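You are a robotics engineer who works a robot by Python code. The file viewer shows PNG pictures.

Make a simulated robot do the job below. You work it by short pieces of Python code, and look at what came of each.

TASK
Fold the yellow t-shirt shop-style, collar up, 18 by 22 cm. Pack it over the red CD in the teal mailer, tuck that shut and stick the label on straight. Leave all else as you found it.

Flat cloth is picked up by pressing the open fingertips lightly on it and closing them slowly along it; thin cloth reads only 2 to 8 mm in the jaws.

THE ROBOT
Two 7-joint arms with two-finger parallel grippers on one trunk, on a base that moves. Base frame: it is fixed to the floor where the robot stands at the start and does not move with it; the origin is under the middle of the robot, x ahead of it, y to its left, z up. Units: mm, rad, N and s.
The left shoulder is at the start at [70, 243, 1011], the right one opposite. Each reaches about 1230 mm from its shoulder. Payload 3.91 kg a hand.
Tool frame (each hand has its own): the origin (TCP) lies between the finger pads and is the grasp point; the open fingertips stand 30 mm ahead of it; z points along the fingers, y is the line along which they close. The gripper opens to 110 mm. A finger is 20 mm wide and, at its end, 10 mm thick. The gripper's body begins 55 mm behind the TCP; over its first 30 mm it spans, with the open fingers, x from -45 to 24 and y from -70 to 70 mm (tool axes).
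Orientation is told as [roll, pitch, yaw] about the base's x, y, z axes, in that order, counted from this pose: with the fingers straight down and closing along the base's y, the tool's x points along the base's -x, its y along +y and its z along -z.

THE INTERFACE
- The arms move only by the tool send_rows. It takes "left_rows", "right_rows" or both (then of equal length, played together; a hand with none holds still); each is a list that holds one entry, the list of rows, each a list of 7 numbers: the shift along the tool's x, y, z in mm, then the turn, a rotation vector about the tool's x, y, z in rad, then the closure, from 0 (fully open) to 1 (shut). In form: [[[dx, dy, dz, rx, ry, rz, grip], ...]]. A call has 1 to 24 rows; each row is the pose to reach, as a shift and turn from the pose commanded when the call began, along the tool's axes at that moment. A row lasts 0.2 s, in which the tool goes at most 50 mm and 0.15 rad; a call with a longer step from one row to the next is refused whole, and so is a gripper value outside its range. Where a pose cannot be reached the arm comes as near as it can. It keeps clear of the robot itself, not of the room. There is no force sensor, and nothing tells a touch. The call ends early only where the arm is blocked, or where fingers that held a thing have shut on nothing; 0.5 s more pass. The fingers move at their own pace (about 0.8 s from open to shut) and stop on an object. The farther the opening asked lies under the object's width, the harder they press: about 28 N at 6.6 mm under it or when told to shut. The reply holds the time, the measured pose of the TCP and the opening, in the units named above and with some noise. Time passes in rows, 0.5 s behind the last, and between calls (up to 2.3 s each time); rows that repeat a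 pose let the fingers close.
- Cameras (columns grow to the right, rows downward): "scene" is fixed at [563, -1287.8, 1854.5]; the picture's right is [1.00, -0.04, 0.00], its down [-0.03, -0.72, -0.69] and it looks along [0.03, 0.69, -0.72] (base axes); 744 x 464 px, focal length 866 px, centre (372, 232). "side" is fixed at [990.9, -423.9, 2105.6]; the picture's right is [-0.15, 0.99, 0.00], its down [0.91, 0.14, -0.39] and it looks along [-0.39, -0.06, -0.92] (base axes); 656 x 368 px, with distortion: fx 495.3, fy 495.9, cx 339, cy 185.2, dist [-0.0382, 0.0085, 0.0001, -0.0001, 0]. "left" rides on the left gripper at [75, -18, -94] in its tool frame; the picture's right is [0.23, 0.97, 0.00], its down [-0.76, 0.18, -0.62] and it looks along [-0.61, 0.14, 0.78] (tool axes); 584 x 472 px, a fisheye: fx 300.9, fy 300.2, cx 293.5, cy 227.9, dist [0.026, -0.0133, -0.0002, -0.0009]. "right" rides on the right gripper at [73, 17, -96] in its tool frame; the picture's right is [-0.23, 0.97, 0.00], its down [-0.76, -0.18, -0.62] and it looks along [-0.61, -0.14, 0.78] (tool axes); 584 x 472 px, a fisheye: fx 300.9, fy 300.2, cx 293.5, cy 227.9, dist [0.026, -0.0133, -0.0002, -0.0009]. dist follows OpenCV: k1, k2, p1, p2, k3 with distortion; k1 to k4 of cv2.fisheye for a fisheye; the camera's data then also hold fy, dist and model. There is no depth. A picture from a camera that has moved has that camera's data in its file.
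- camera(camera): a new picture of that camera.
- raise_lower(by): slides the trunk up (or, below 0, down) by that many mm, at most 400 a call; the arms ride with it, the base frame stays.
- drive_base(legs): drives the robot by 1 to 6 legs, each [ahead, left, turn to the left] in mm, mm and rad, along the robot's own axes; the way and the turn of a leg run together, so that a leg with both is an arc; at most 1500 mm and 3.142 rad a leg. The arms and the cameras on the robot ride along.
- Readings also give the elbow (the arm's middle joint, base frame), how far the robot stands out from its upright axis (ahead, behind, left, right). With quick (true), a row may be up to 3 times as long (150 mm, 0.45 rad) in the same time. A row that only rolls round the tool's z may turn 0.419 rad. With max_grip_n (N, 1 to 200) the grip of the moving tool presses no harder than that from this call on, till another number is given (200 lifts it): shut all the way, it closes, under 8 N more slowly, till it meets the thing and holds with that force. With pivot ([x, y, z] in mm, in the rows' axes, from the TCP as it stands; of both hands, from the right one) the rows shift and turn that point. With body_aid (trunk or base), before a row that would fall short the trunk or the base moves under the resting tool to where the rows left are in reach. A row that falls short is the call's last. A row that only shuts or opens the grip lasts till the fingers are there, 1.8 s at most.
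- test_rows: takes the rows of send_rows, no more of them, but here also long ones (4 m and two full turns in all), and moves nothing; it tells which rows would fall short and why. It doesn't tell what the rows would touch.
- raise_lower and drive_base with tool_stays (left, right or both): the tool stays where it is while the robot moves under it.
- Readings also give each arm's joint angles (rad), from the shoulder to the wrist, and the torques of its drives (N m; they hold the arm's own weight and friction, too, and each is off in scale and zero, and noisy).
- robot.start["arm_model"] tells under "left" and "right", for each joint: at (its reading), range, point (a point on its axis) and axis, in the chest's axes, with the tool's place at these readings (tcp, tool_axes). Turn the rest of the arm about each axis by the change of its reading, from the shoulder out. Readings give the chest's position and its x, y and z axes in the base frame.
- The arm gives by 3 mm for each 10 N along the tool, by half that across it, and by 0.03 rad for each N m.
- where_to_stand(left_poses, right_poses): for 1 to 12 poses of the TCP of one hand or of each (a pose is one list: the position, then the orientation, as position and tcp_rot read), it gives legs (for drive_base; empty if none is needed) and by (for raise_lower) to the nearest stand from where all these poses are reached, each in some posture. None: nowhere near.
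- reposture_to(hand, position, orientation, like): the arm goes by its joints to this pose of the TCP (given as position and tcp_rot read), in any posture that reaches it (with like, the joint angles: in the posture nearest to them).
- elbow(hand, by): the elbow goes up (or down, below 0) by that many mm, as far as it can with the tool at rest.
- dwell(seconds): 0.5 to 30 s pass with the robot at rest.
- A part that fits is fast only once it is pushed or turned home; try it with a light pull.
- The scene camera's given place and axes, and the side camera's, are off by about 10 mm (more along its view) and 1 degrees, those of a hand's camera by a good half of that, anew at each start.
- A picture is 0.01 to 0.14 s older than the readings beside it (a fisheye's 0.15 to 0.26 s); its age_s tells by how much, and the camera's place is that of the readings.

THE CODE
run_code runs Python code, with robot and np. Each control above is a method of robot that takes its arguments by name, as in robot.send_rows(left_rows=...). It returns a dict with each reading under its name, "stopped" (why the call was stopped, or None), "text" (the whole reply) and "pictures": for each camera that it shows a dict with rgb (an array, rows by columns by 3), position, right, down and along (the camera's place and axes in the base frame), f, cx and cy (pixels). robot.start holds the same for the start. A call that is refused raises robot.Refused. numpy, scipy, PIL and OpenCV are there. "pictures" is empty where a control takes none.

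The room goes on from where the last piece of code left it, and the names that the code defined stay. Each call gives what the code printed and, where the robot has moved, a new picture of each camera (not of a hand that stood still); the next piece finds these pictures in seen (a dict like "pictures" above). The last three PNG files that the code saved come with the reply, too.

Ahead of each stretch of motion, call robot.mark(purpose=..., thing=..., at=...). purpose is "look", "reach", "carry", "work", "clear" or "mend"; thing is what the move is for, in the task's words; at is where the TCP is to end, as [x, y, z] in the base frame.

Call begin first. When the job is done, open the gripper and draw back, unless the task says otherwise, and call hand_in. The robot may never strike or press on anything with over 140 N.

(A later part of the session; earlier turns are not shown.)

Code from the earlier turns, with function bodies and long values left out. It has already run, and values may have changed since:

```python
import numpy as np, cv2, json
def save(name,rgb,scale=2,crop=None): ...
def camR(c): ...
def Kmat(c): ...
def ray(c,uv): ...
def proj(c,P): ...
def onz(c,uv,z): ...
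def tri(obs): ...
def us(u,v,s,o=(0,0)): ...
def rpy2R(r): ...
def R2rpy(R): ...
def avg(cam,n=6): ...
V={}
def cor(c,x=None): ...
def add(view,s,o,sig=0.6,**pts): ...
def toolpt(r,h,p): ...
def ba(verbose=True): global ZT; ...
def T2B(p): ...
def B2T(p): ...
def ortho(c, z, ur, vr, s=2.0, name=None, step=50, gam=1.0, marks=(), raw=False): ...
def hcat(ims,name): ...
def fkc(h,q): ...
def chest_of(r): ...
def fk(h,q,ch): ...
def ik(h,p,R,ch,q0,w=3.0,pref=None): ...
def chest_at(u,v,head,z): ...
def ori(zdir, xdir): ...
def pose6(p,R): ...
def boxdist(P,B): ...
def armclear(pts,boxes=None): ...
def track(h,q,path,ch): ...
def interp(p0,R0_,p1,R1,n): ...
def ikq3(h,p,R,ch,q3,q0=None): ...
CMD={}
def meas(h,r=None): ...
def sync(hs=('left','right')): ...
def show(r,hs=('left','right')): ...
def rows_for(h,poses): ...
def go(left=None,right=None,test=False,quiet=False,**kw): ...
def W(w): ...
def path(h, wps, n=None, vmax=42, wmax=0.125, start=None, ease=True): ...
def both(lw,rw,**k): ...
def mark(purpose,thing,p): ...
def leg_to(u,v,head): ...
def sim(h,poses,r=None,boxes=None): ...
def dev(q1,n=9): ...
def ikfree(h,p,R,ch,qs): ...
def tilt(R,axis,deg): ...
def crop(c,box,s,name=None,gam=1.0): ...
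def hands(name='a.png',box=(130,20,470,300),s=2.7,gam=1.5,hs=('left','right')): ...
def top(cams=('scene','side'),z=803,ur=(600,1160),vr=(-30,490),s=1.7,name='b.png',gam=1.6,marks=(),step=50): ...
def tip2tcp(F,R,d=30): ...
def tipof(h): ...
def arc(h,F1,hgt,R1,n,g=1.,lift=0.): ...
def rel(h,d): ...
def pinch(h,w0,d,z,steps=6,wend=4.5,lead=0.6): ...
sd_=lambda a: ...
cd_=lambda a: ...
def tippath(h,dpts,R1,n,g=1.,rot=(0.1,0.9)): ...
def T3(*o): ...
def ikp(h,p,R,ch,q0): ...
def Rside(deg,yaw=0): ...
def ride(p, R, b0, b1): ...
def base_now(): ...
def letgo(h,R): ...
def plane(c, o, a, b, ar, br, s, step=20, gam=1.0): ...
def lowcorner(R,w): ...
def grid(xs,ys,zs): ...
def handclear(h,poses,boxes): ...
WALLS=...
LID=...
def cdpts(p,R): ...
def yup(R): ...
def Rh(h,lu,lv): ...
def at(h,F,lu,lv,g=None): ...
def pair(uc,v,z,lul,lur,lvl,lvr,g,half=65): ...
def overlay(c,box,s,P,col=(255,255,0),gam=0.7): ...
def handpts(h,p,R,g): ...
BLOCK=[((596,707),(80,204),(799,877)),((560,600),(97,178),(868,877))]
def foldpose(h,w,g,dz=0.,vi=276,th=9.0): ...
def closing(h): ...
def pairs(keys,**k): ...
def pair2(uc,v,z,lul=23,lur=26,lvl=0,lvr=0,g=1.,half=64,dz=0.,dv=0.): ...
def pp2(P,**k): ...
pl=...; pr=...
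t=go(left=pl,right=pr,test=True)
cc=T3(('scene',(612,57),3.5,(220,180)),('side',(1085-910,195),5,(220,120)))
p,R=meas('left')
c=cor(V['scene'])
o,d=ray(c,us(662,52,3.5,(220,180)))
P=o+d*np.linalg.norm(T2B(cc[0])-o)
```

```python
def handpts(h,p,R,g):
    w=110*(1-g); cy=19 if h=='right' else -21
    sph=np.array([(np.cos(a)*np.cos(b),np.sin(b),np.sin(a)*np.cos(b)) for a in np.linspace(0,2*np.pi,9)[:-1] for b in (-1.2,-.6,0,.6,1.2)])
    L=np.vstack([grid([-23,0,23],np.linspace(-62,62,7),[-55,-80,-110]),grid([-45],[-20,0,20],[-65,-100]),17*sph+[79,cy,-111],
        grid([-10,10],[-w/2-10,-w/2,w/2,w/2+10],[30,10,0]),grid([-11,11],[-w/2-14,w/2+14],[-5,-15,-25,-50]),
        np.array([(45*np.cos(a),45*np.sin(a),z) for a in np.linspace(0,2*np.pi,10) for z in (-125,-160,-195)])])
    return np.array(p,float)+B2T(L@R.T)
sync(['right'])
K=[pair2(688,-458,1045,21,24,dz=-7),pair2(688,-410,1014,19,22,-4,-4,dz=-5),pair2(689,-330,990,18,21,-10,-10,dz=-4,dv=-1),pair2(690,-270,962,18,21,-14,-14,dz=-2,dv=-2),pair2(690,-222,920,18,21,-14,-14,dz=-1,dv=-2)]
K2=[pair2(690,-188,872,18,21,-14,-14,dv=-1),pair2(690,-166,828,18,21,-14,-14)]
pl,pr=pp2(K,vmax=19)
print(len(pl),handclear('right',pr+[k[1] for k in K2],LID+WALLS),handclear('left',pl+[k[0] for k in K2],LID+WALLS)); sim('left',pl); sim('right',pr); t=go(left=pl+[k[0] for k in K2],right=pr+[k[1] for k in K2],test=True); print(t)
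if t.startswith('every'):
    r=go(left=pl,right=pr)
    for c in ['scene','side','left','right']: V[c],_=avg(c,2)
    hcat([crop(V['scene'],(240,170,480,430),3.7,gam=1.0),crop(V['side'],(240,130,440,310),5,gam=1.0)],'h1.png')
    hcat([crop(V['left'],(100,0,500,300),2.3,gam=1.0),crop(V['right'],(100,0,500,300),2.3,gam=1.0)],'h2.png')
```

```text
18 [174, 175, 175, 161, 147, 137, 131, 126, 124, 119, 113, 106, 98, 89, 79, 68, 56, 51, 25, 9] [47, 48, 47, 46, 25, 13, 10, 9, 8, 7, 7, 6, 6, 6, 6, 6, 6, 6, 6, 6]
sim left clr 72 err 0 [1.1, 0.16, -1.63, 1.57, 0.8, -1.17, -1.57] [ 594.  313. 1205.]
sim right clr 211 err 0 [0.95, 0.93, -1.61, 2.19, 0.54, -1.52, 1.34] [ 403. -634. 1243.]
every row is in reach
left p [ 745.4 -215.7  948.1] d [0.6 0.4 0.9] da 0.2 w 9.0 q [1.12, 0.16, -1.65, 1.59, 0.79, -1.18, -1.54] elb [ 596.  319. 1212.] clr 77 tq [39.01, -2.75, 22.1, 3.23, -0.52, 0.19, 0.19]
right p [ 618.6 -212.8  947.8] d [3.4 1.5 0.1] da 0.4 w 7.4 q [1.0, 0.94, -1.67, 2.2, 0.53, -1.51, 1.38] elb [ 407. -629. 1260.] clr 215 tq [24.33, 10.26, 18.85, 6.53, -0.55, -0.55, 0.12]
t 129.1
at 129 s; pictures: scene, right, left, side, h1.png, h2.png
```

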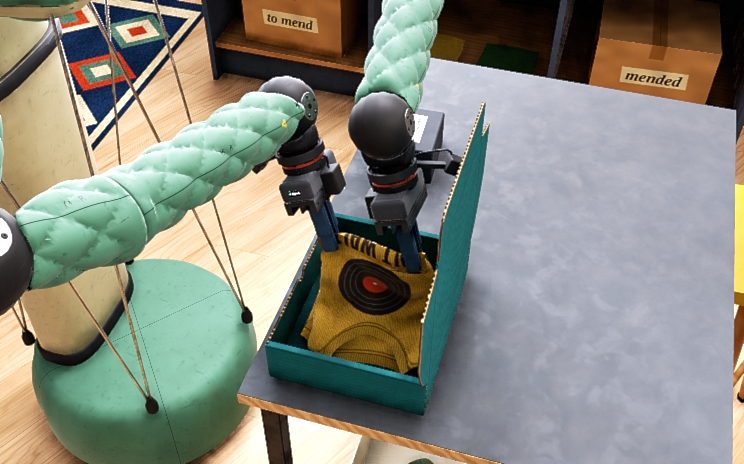

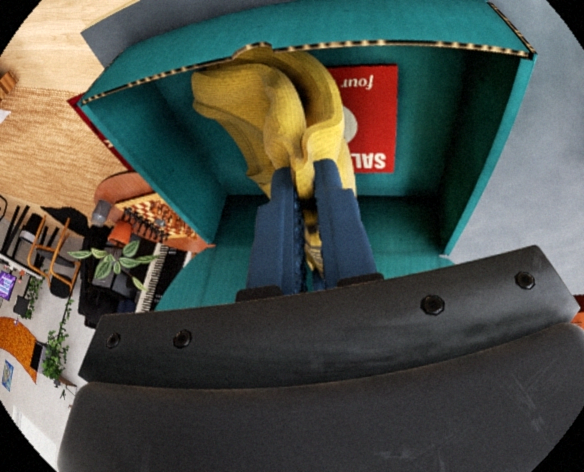

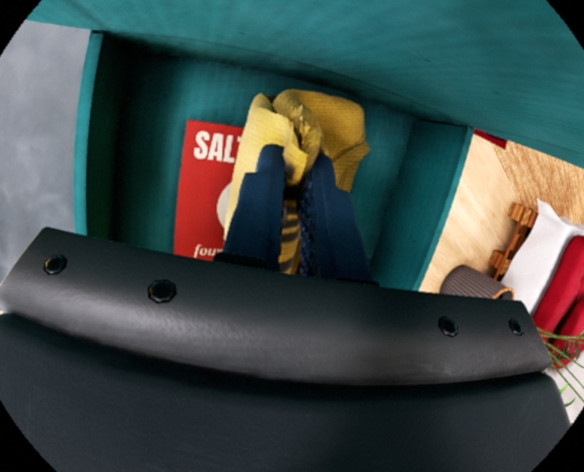

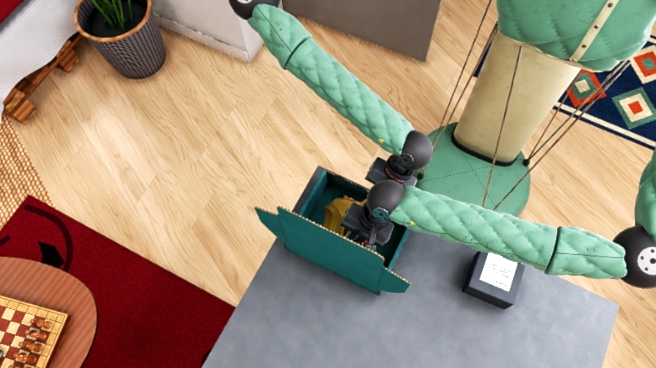

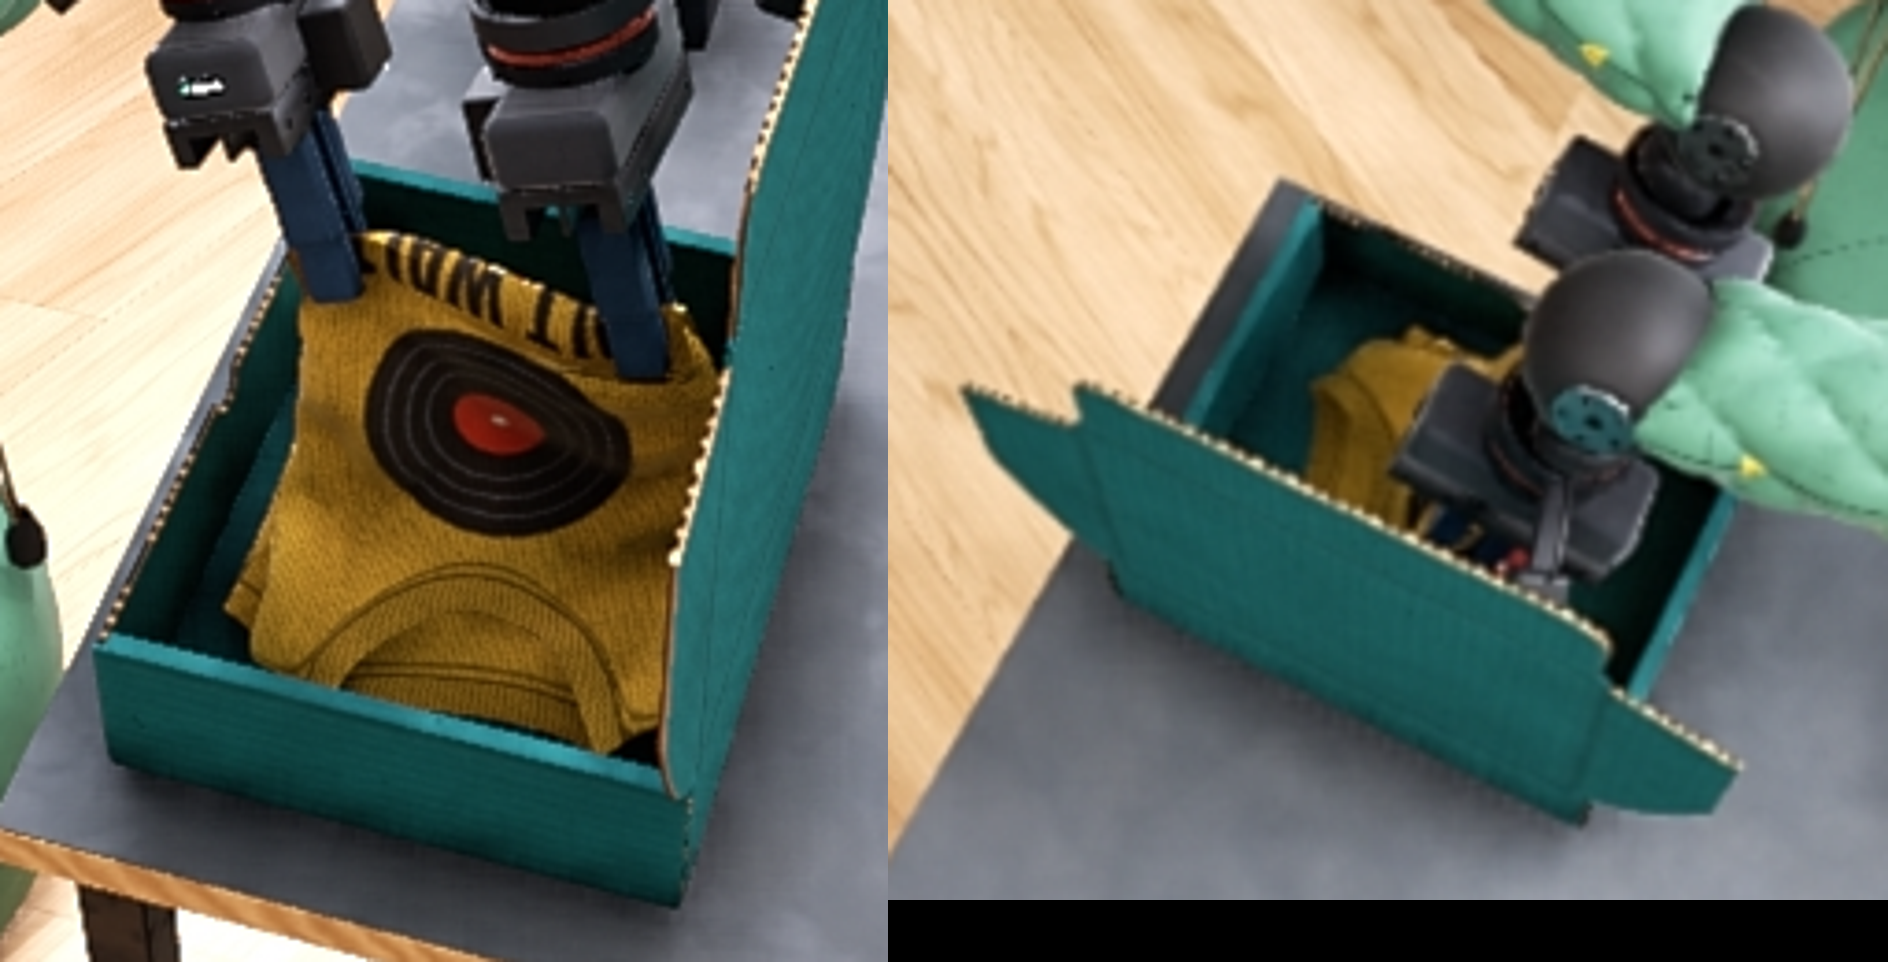

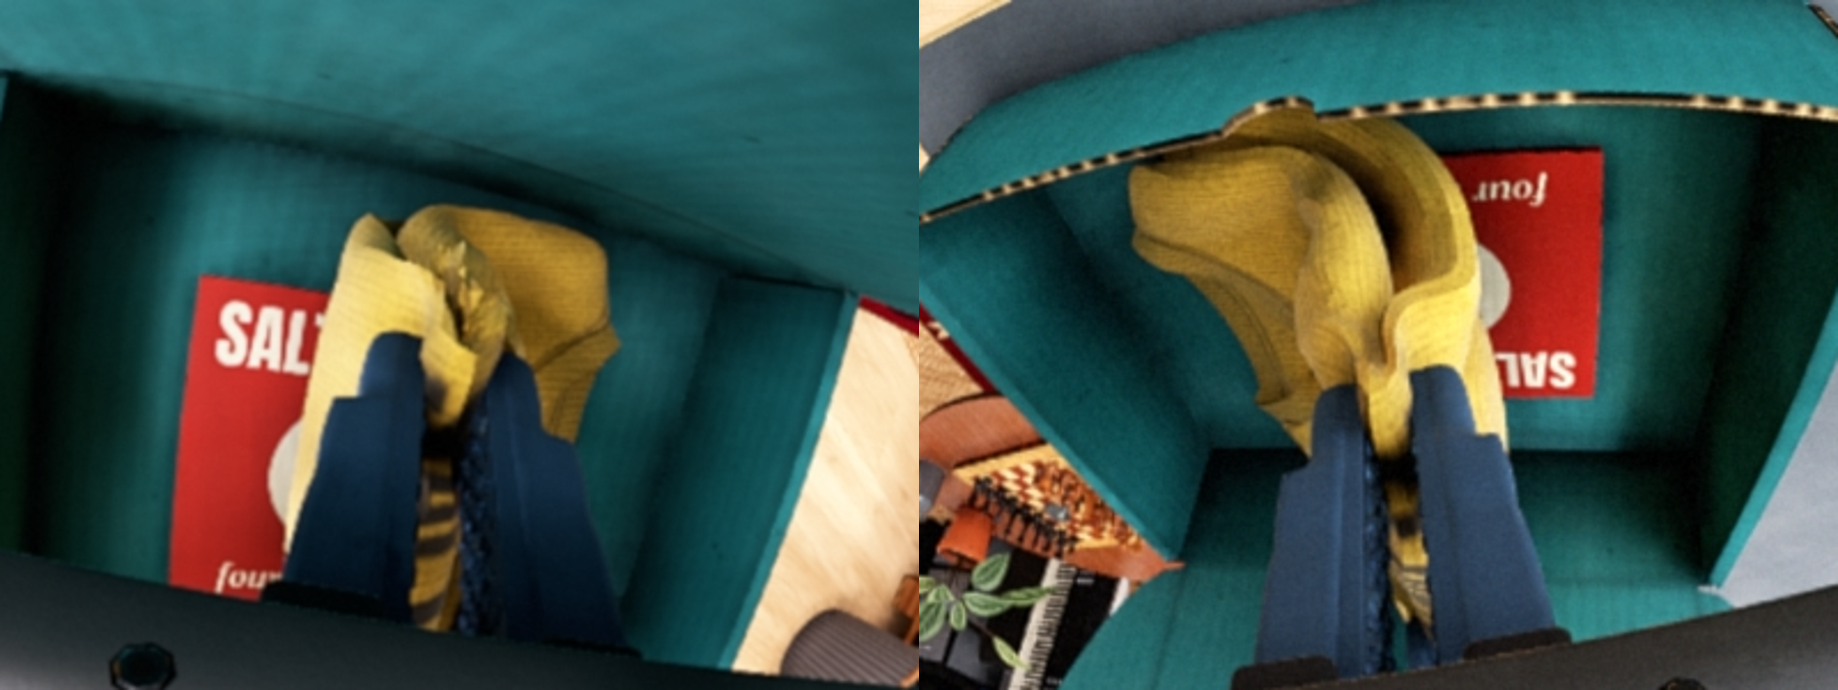

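```python
sync(['right'])
V['scene'],_=avg('scene',4); V['left'],_=avg('left',4); V['right'],_=avg('right',4); V['side'],_=avg('side',4)
print('colF',T3(('scene',(604,752),3.7,(240,170)),('left',(621,347),2.3,(100,0))))
print('colN',T3(('side',(1312-888,386),5,(240,130)),('right',(1133-919,240),2.3,(100,0))))
print('shN',T3(('scene',(253,660),3.7,(240,170)),('right',(1133-919,172),2.3,(100,0))))
print('hemN',T3(('scene',(224,606),3.7,(240,170)),('side',(1417-888,327),5,(240,130))))
hcat([ortho(V[c],812,(570,830),(-390,-180),2.2,step=20,gam=.7) for c in ('scene','side','left','right')],'h1.png')
```

```text
colF (array([ 766.6, -331.4,  810.4]), [0.7, 0.7])
colN (array([ 657.6, -346.2,  803.3]), [0.6, 0.6])
shN (array([ 622.4, -326.2,  808.8]), [1.5, 1.5])
hemN (array([ 602.4, -307.8,  813. ]), [0.2, 0.2])
at 129 s; pictures: h1.png
```

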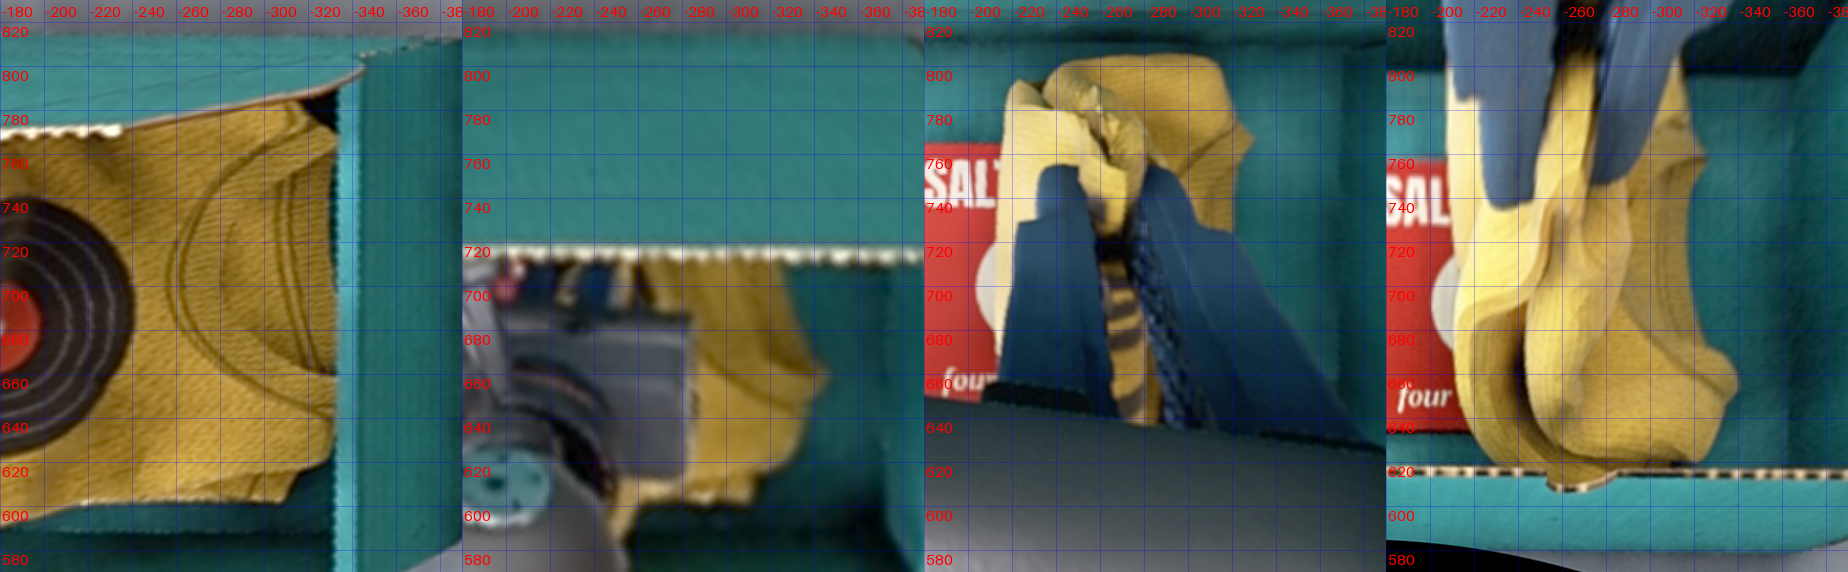

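```python
K2=[pair2(690,-184,873,18,21,-13,-13),pair2(690,-155,829,18,21,-11,-11)]
pl,pr=pp2(K2,vmax=16)
print(handclear('right',pr,LID+WALLS),handclear('left',pl,LID+WALLS))
r=go(left=pl,right=pr)
for c in ['scene','left','right']: V[c],_=avg(c,2)
hcat([crop(V['scene'],(250,170,470,420),3.3,gam=.8),crop(V['left'],(100,0,500,300),2.3,gam=.8)],'h1.png')
```

```text
[48, 39, 33, 29, 24, 19, 14, 10, 9] [6, 6, 6, 6, 6, 6, 6, 6, 6]
left p [ 744.8 -149.5  858.6] d [0.  0.1 1.6] da 0.2 w 9.0 q [1.05, 0.23, -1.71, 1.55, 0.73, -1.11, -1.58] elb [ 574.  358. 1181.] clr 76 tq [37.89, -1.54, 20.99, 2.79, -0.48, 0.04, 0.21]
right p [ 615.1 -149.2  857.2] d [-0.2  0.5  0.7] da 0.2 w 7.4 q [0.91, 0.79, -1.7, 2.06, 0.45, -1.43, 1.45] elb [ 432. -575. 1198.] clr 216 tq [25.65, 9.27, 17.86, 7.48, -0.12, -0.4, 0.07]
t 131.4
at 132 s; pictures: scene, right, left, side, h1.png
```

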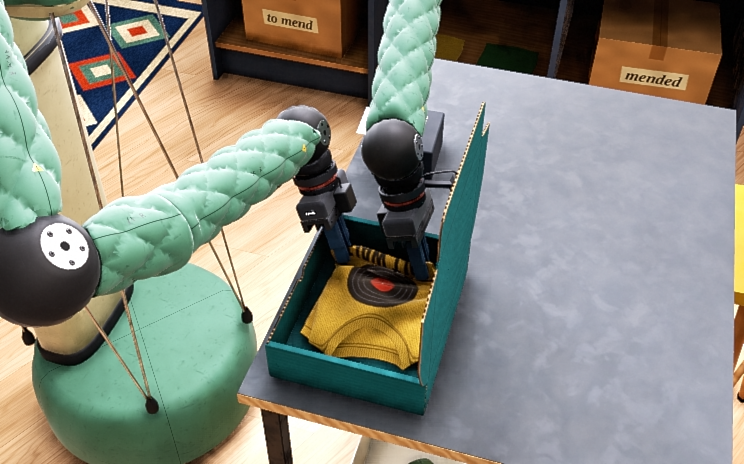

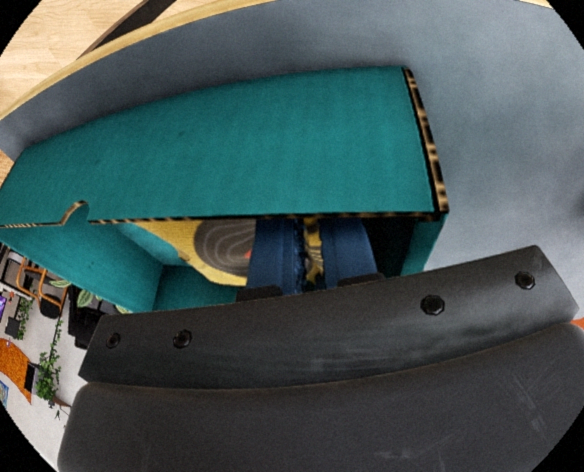

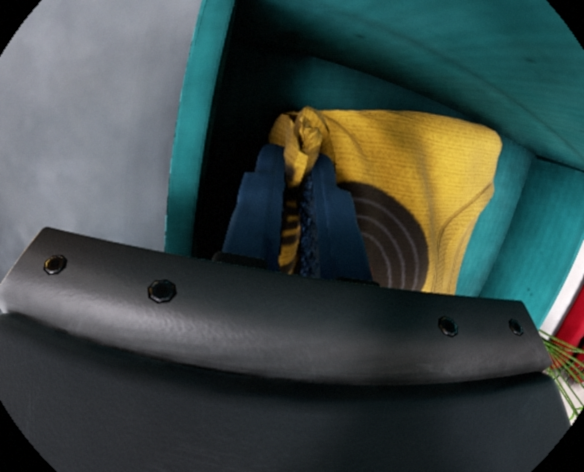

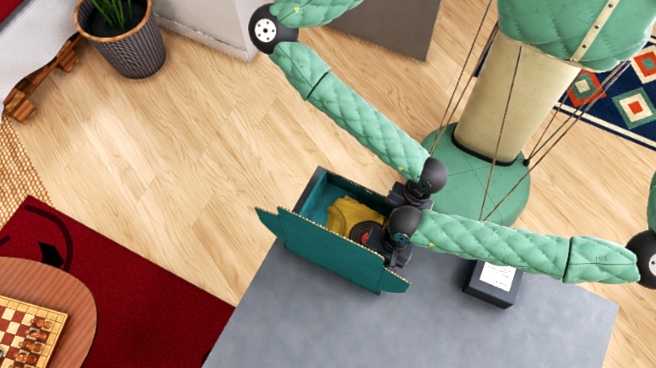

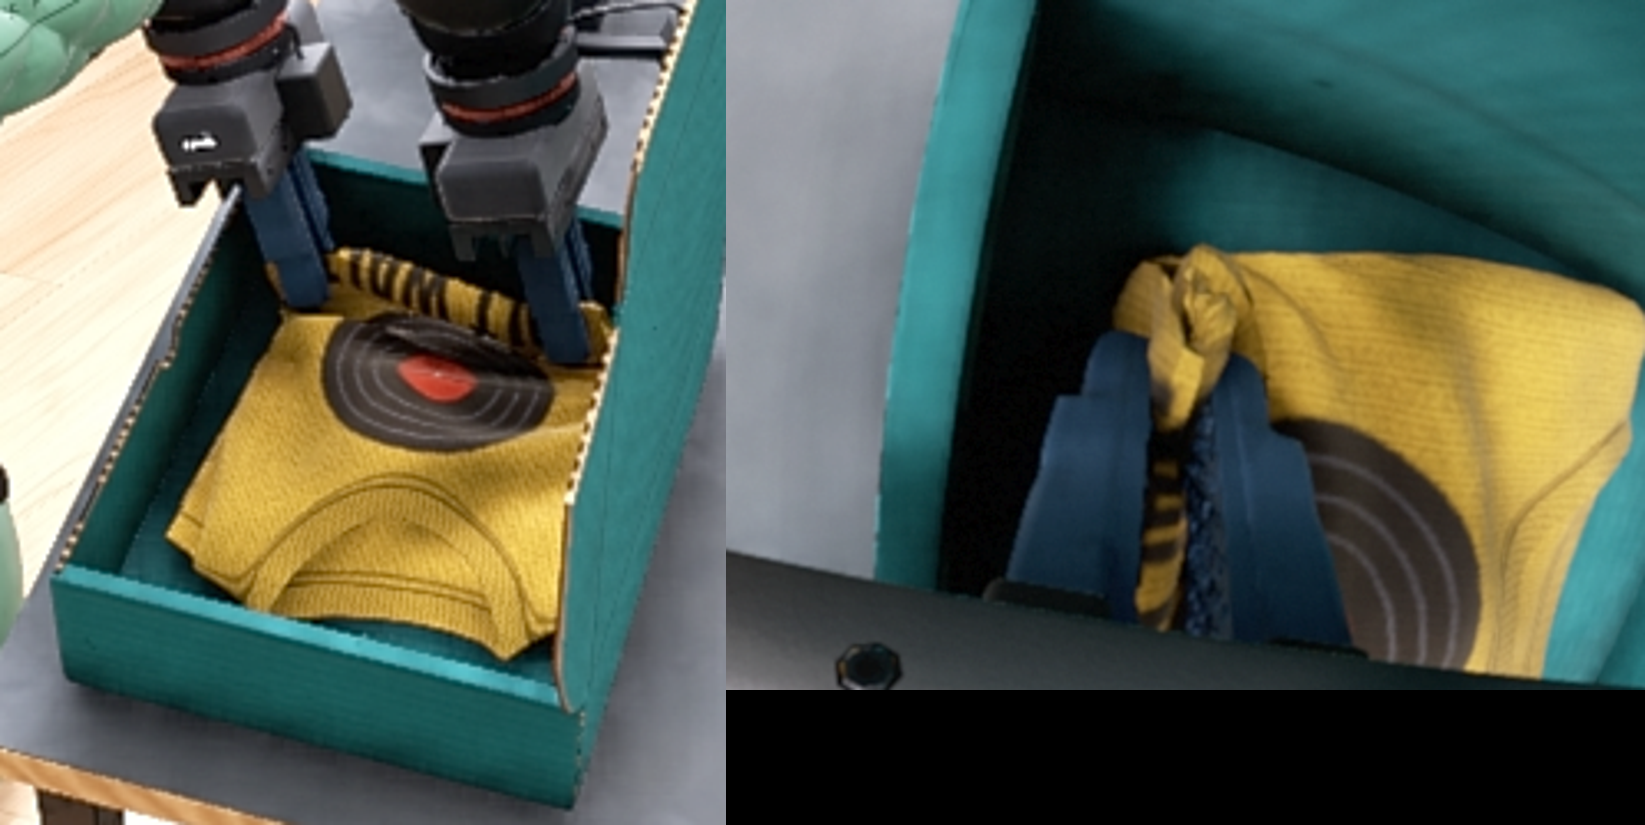

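```python
for c in ['scene','left','side']: V[c],_=avg(c,4)
hcat([ortho(V[c],812,(570,830),(-390,-110),2.25,step=20,gam=.7) for c in ('scene','side','left')],'h1.png')
```

```text
at 132 s; pictures: h1.png
```

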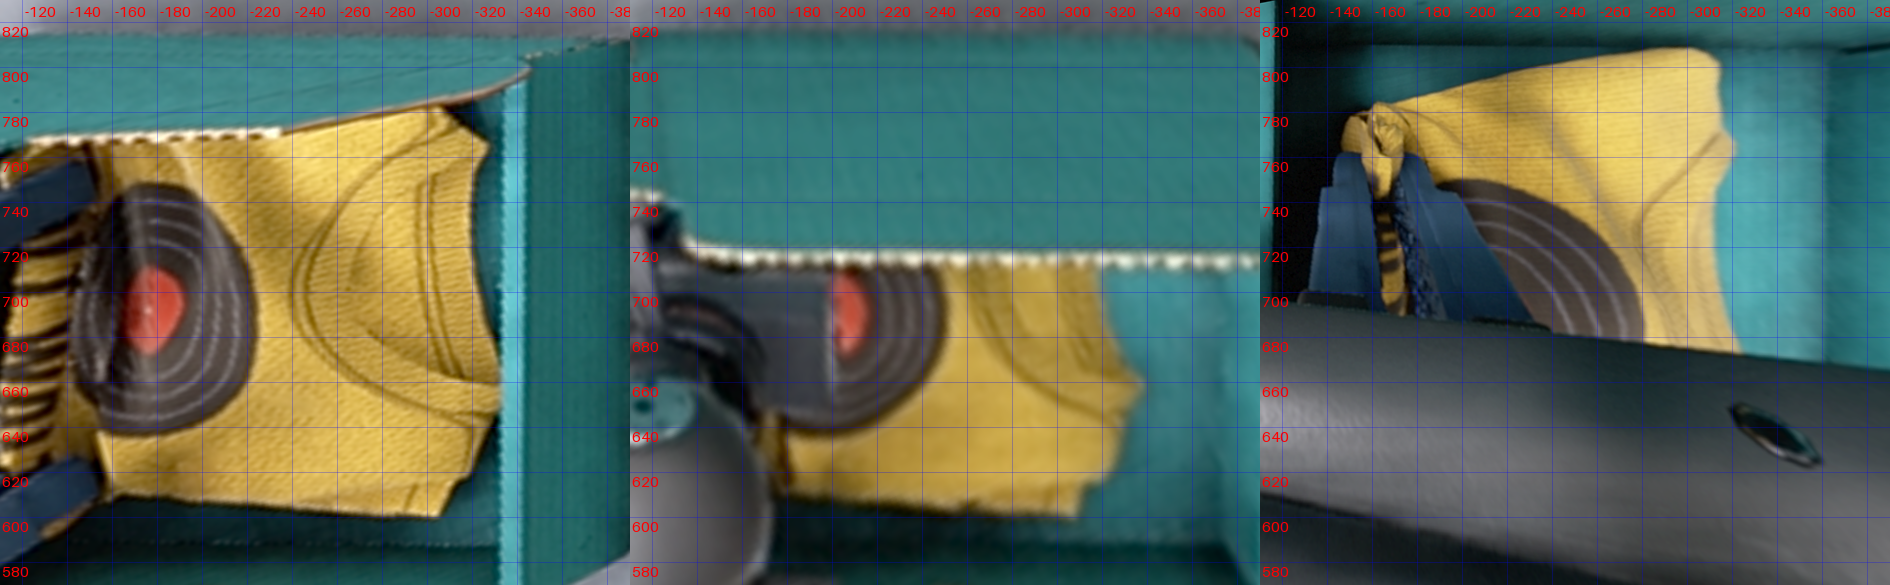

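```python
def outpath(h,endp,R1):
    p,R=CMD[h]; z=B2T(R[:,2]); a=[(p+[0,-2,1],R,W(17)),(p+[0,-5,2],R,W(25)),(p+[0,-6,2]-10*z,R,W(27)),(p+[0,-6,2]-28*z,R,W(27))]
    return a,[(p+[-4,-8,2]-62*z,R,W(27)),(endp,R1,W(27))]
la,lw=outpath('left',(712,-150,1000),Rh('left',14,-5)); ra,rw=outpath('right',(585,-250,1000),Rh('right',22,0))
n=8; pl=la+path('left',lw,n=n,start=la[-1]); pr=ra+path('right',rw,n=n,start=ra[-1])
print(handclear('right',pr,LID+WALLS),handclear('left',pl,LID+WALLS)); t=go(left=pl,right=pr,test=True); print(t)
if t.startswith('every'):
    mark('clear','yellow t-shirt',pl[-1][0])
    r=go(left=pl,right=pr)
    for c in ['scene','left','right','side']: V[c],_=avg(c,4)
    hcat([ortho(V[c],820,(570,830),(-390,-100),2.15,step=20,gam=.7) for c in ('scene','left','right')],'h1.png')
    hcat([crop(V['scene'],(250,170,470,420),3.3,gam=.8),crop(V['right'],(100,0,500,300),2.8,gam=.8)],'h2.png')
```

```text
[9, 8, 8, 9, 7, 9, 27, 44, 61, 76, 90, 95] [6, 6, 8, 10, 12, 13, 20, 31, 31, 31, 30, 29]
every row is in reach
left p [ 713.  -149.8 1000.5] d [1.  0.2 0.5] da 0.2 w 27.1 q [1.19, 0.24, -1.65, 1.75, 0.92, -1.38, -1.55] elb [ 607.  365. 1251.] clr 101 tq [38.36, -1.06, 22.05, 3.14, -0.2, 0.06, 0.16]
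right p [ 584.1 -249.7 1000.9] d [-0.9  0.3  0.9] da 0.3 w 25.3 q [1.0, 1.16, -1.6, 2.34, 0.61, -1.25, 1.36] elb [ 325. -695. 1312.] clr 253 tq [20.69, 12.98, 18.82, 6.14, -0.55, -0.25, 0.03]
t 134.4
at 134 s; pictures: scene, right, left, side, h1.png, h2.png
```

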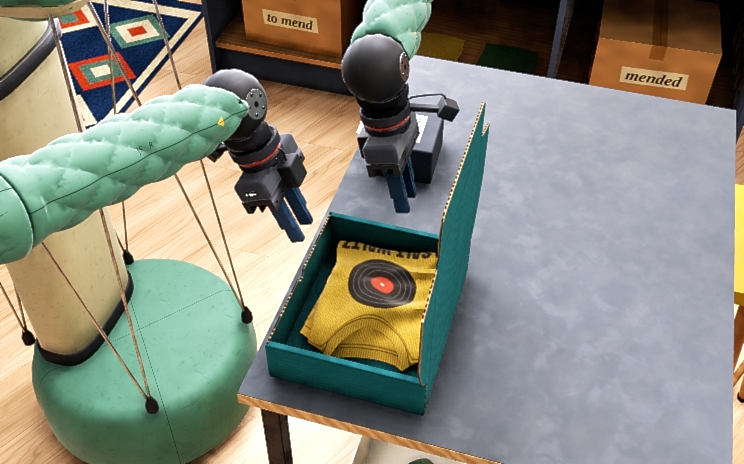

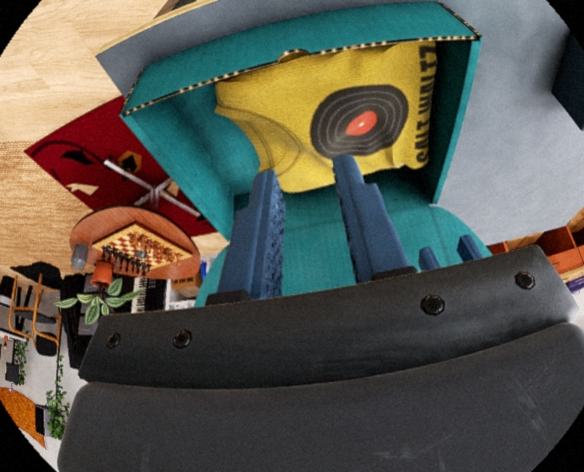

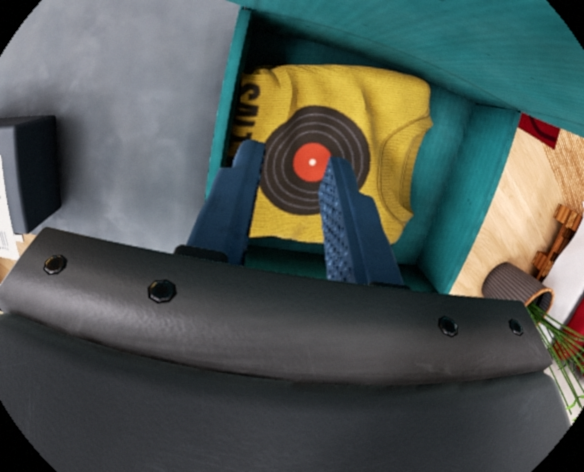

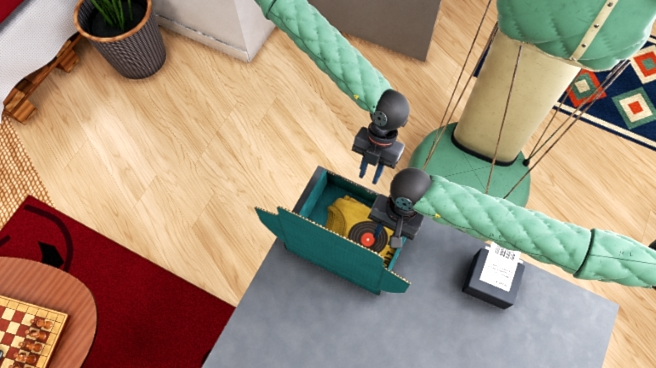

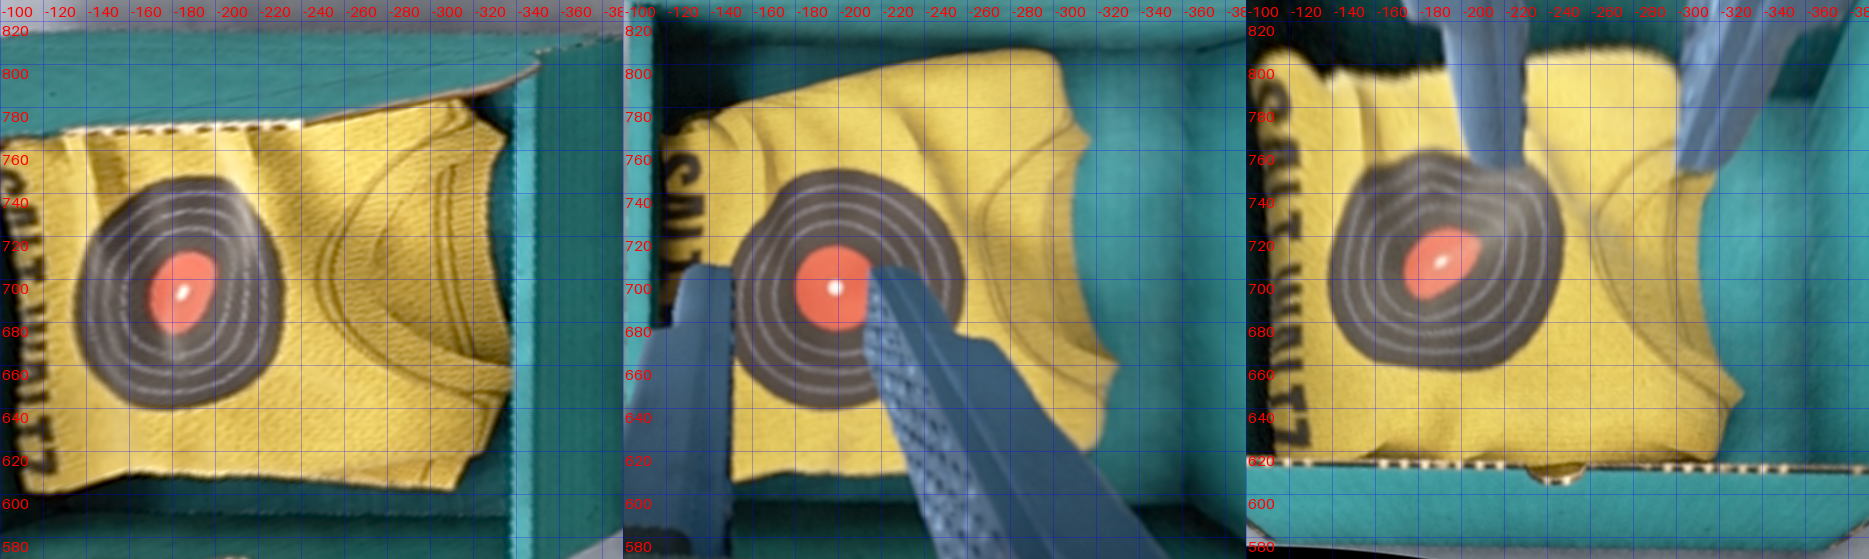

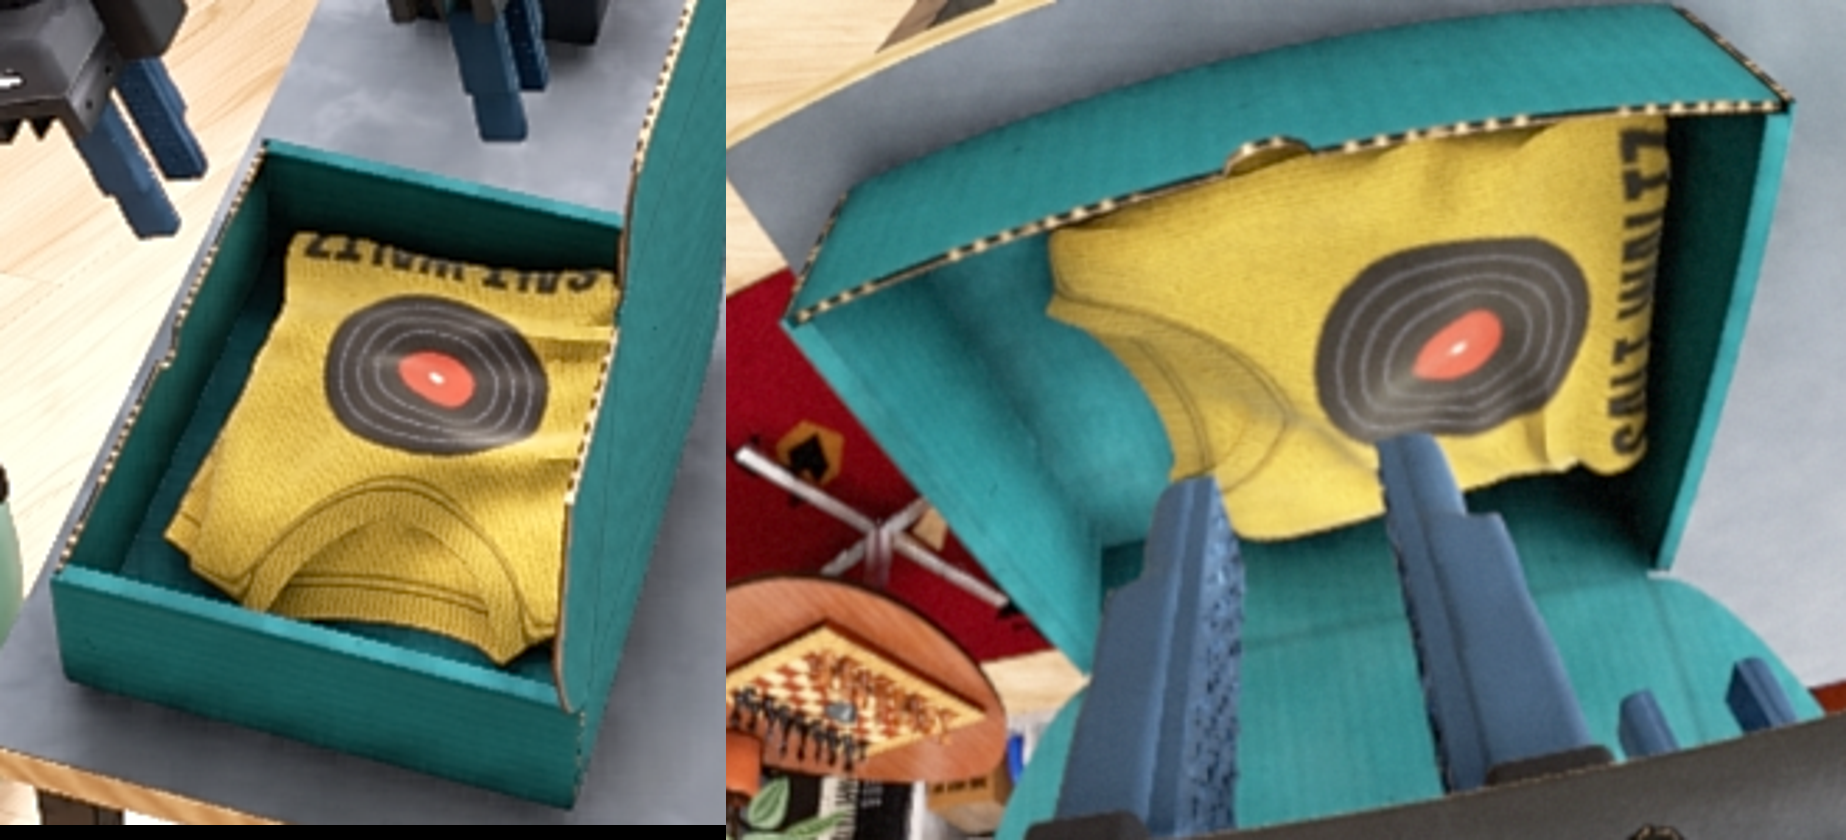

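```python
print('colF',T3(('scene',(506,662),3.3,(250,170)),('left',(433,124),1,(0,0))),'colN',T3(('left',(413,215),1,(0,0)),('right',(1047-726,316),2.8,(100,0))))
HU,HZ=811.,875.; CRV={'left':-119.,'right':-370.}; SG={'left':1,'right':-1}
def lidax(th): return np.array([-cd_(th),0,sd_(th)]),np.array([-sd_(th),0,-cd_(th)])
def flappose(h,th,ph,w,back=0.,r_=172,d_=42,t=18,phf=None):
    er,n=lidax(th); ed=lambda a:SG[h]*cd_(a)*np.array([0,1.,0])+sd_(a)*n
    F=np.array([HU,CRV[h],HZ])+r_*er+d_*ed(ph); e=ed(ph if phf is None else phf)
    z=-er*cd_(t)-e*sd_(t); R=ori(z,e*cd_(t)-er*sd_(t)); return (F-(30+back)*z,R,W(w))
def colpose(uc,vc,yaw,z):
    R=tilt(ori([0,0,-1],[0,-1,0]),[0,0,1],yaw); return (np.array([uc,vc,z+30.]),R,W(97))
c0=colpose(711,-320,7,825); print(handpts('right',*c0)[-54:-46].round() if 0 else '',[ (c0[0]+B2T(c0[1]@np.array([0,y,30]))).round() for y in (-53.5,53.5)])
lw=[((722,-70,1070),Rh('left',8,0),W(28)),((770,-45,1135),tilt(flappose('left',90,0,30)[1],[0,0,1],-25)),flappose('left',90,0,30,55)]
rw=[((660,-315,975),tilt(Rh('right',8,0),[0,0,1],50),W(70)),colpose(711,-320,7,885),c0]
pl,pr=both(lw,rw,wmax=.14)
print(len(pl),handclear('right',pr,LID+WALLS),handclear('left',pl,LID+WALLS)); sim('left',pl); sim('right',pr); t=go(left=pl,right=pr,test=True); print(t)
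```

```text
colF (array([ 766. , -325.6,  808.6]), [0.1, 0.1]) colN (array([ 656.5, -337.3,  808.7]), [1.1, 1.1])
 [array([ 764., -313.,  825.]), array([ 658., -327.,  825.])]
16 [94, 93, 91, 88, 86, 83, 77, 73, 68, 58, 48, 40, 36, 32, 32, 32] [30, 47, 63, 58, 45, 36, 35, 40, 39, 35, 31, 27, 21, 15, 13, 16]
sim left clr 92 err 0 [1.16, 0.41, -1.29, 1.66, 1.32, -1.42, -0.4] [ 585.  451. 1254.]
sim right clr 47 err 0 [1.14, 0.96, -1.8, 1.74, 1.19, -1.06, -0.78] [ 423. -639. 1301.]
every row is in reach
at 134 s; pictures: scene, side
```

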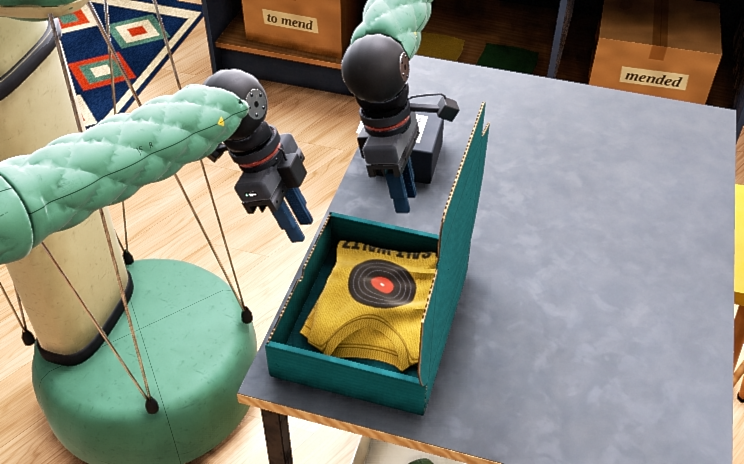

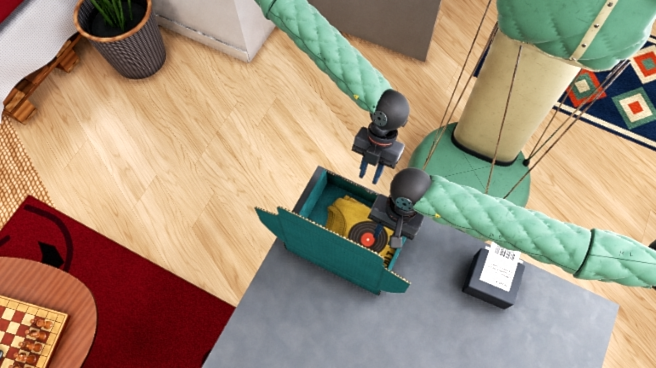

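```python
import inspect
for c in ['scene','side','left','right']: V[c],_=avg(c,4)
crop(V['scene'],(200,60,620,400),3,'a.png')
hcat([crop(V['left'],(0,0,584,472),1.6),crop(V['right'],(0,0,584,472),1.6)],'b.png')
hcat([ortho(V['side'],810,(560,840),(-410,-80),2.5,step=20),ortho(V['right'],810,(560,840),(-410,-80),2.5,step=20)],'c.png')
```

```text
at 134 s; pictures: a.png, b.png, c.png
```

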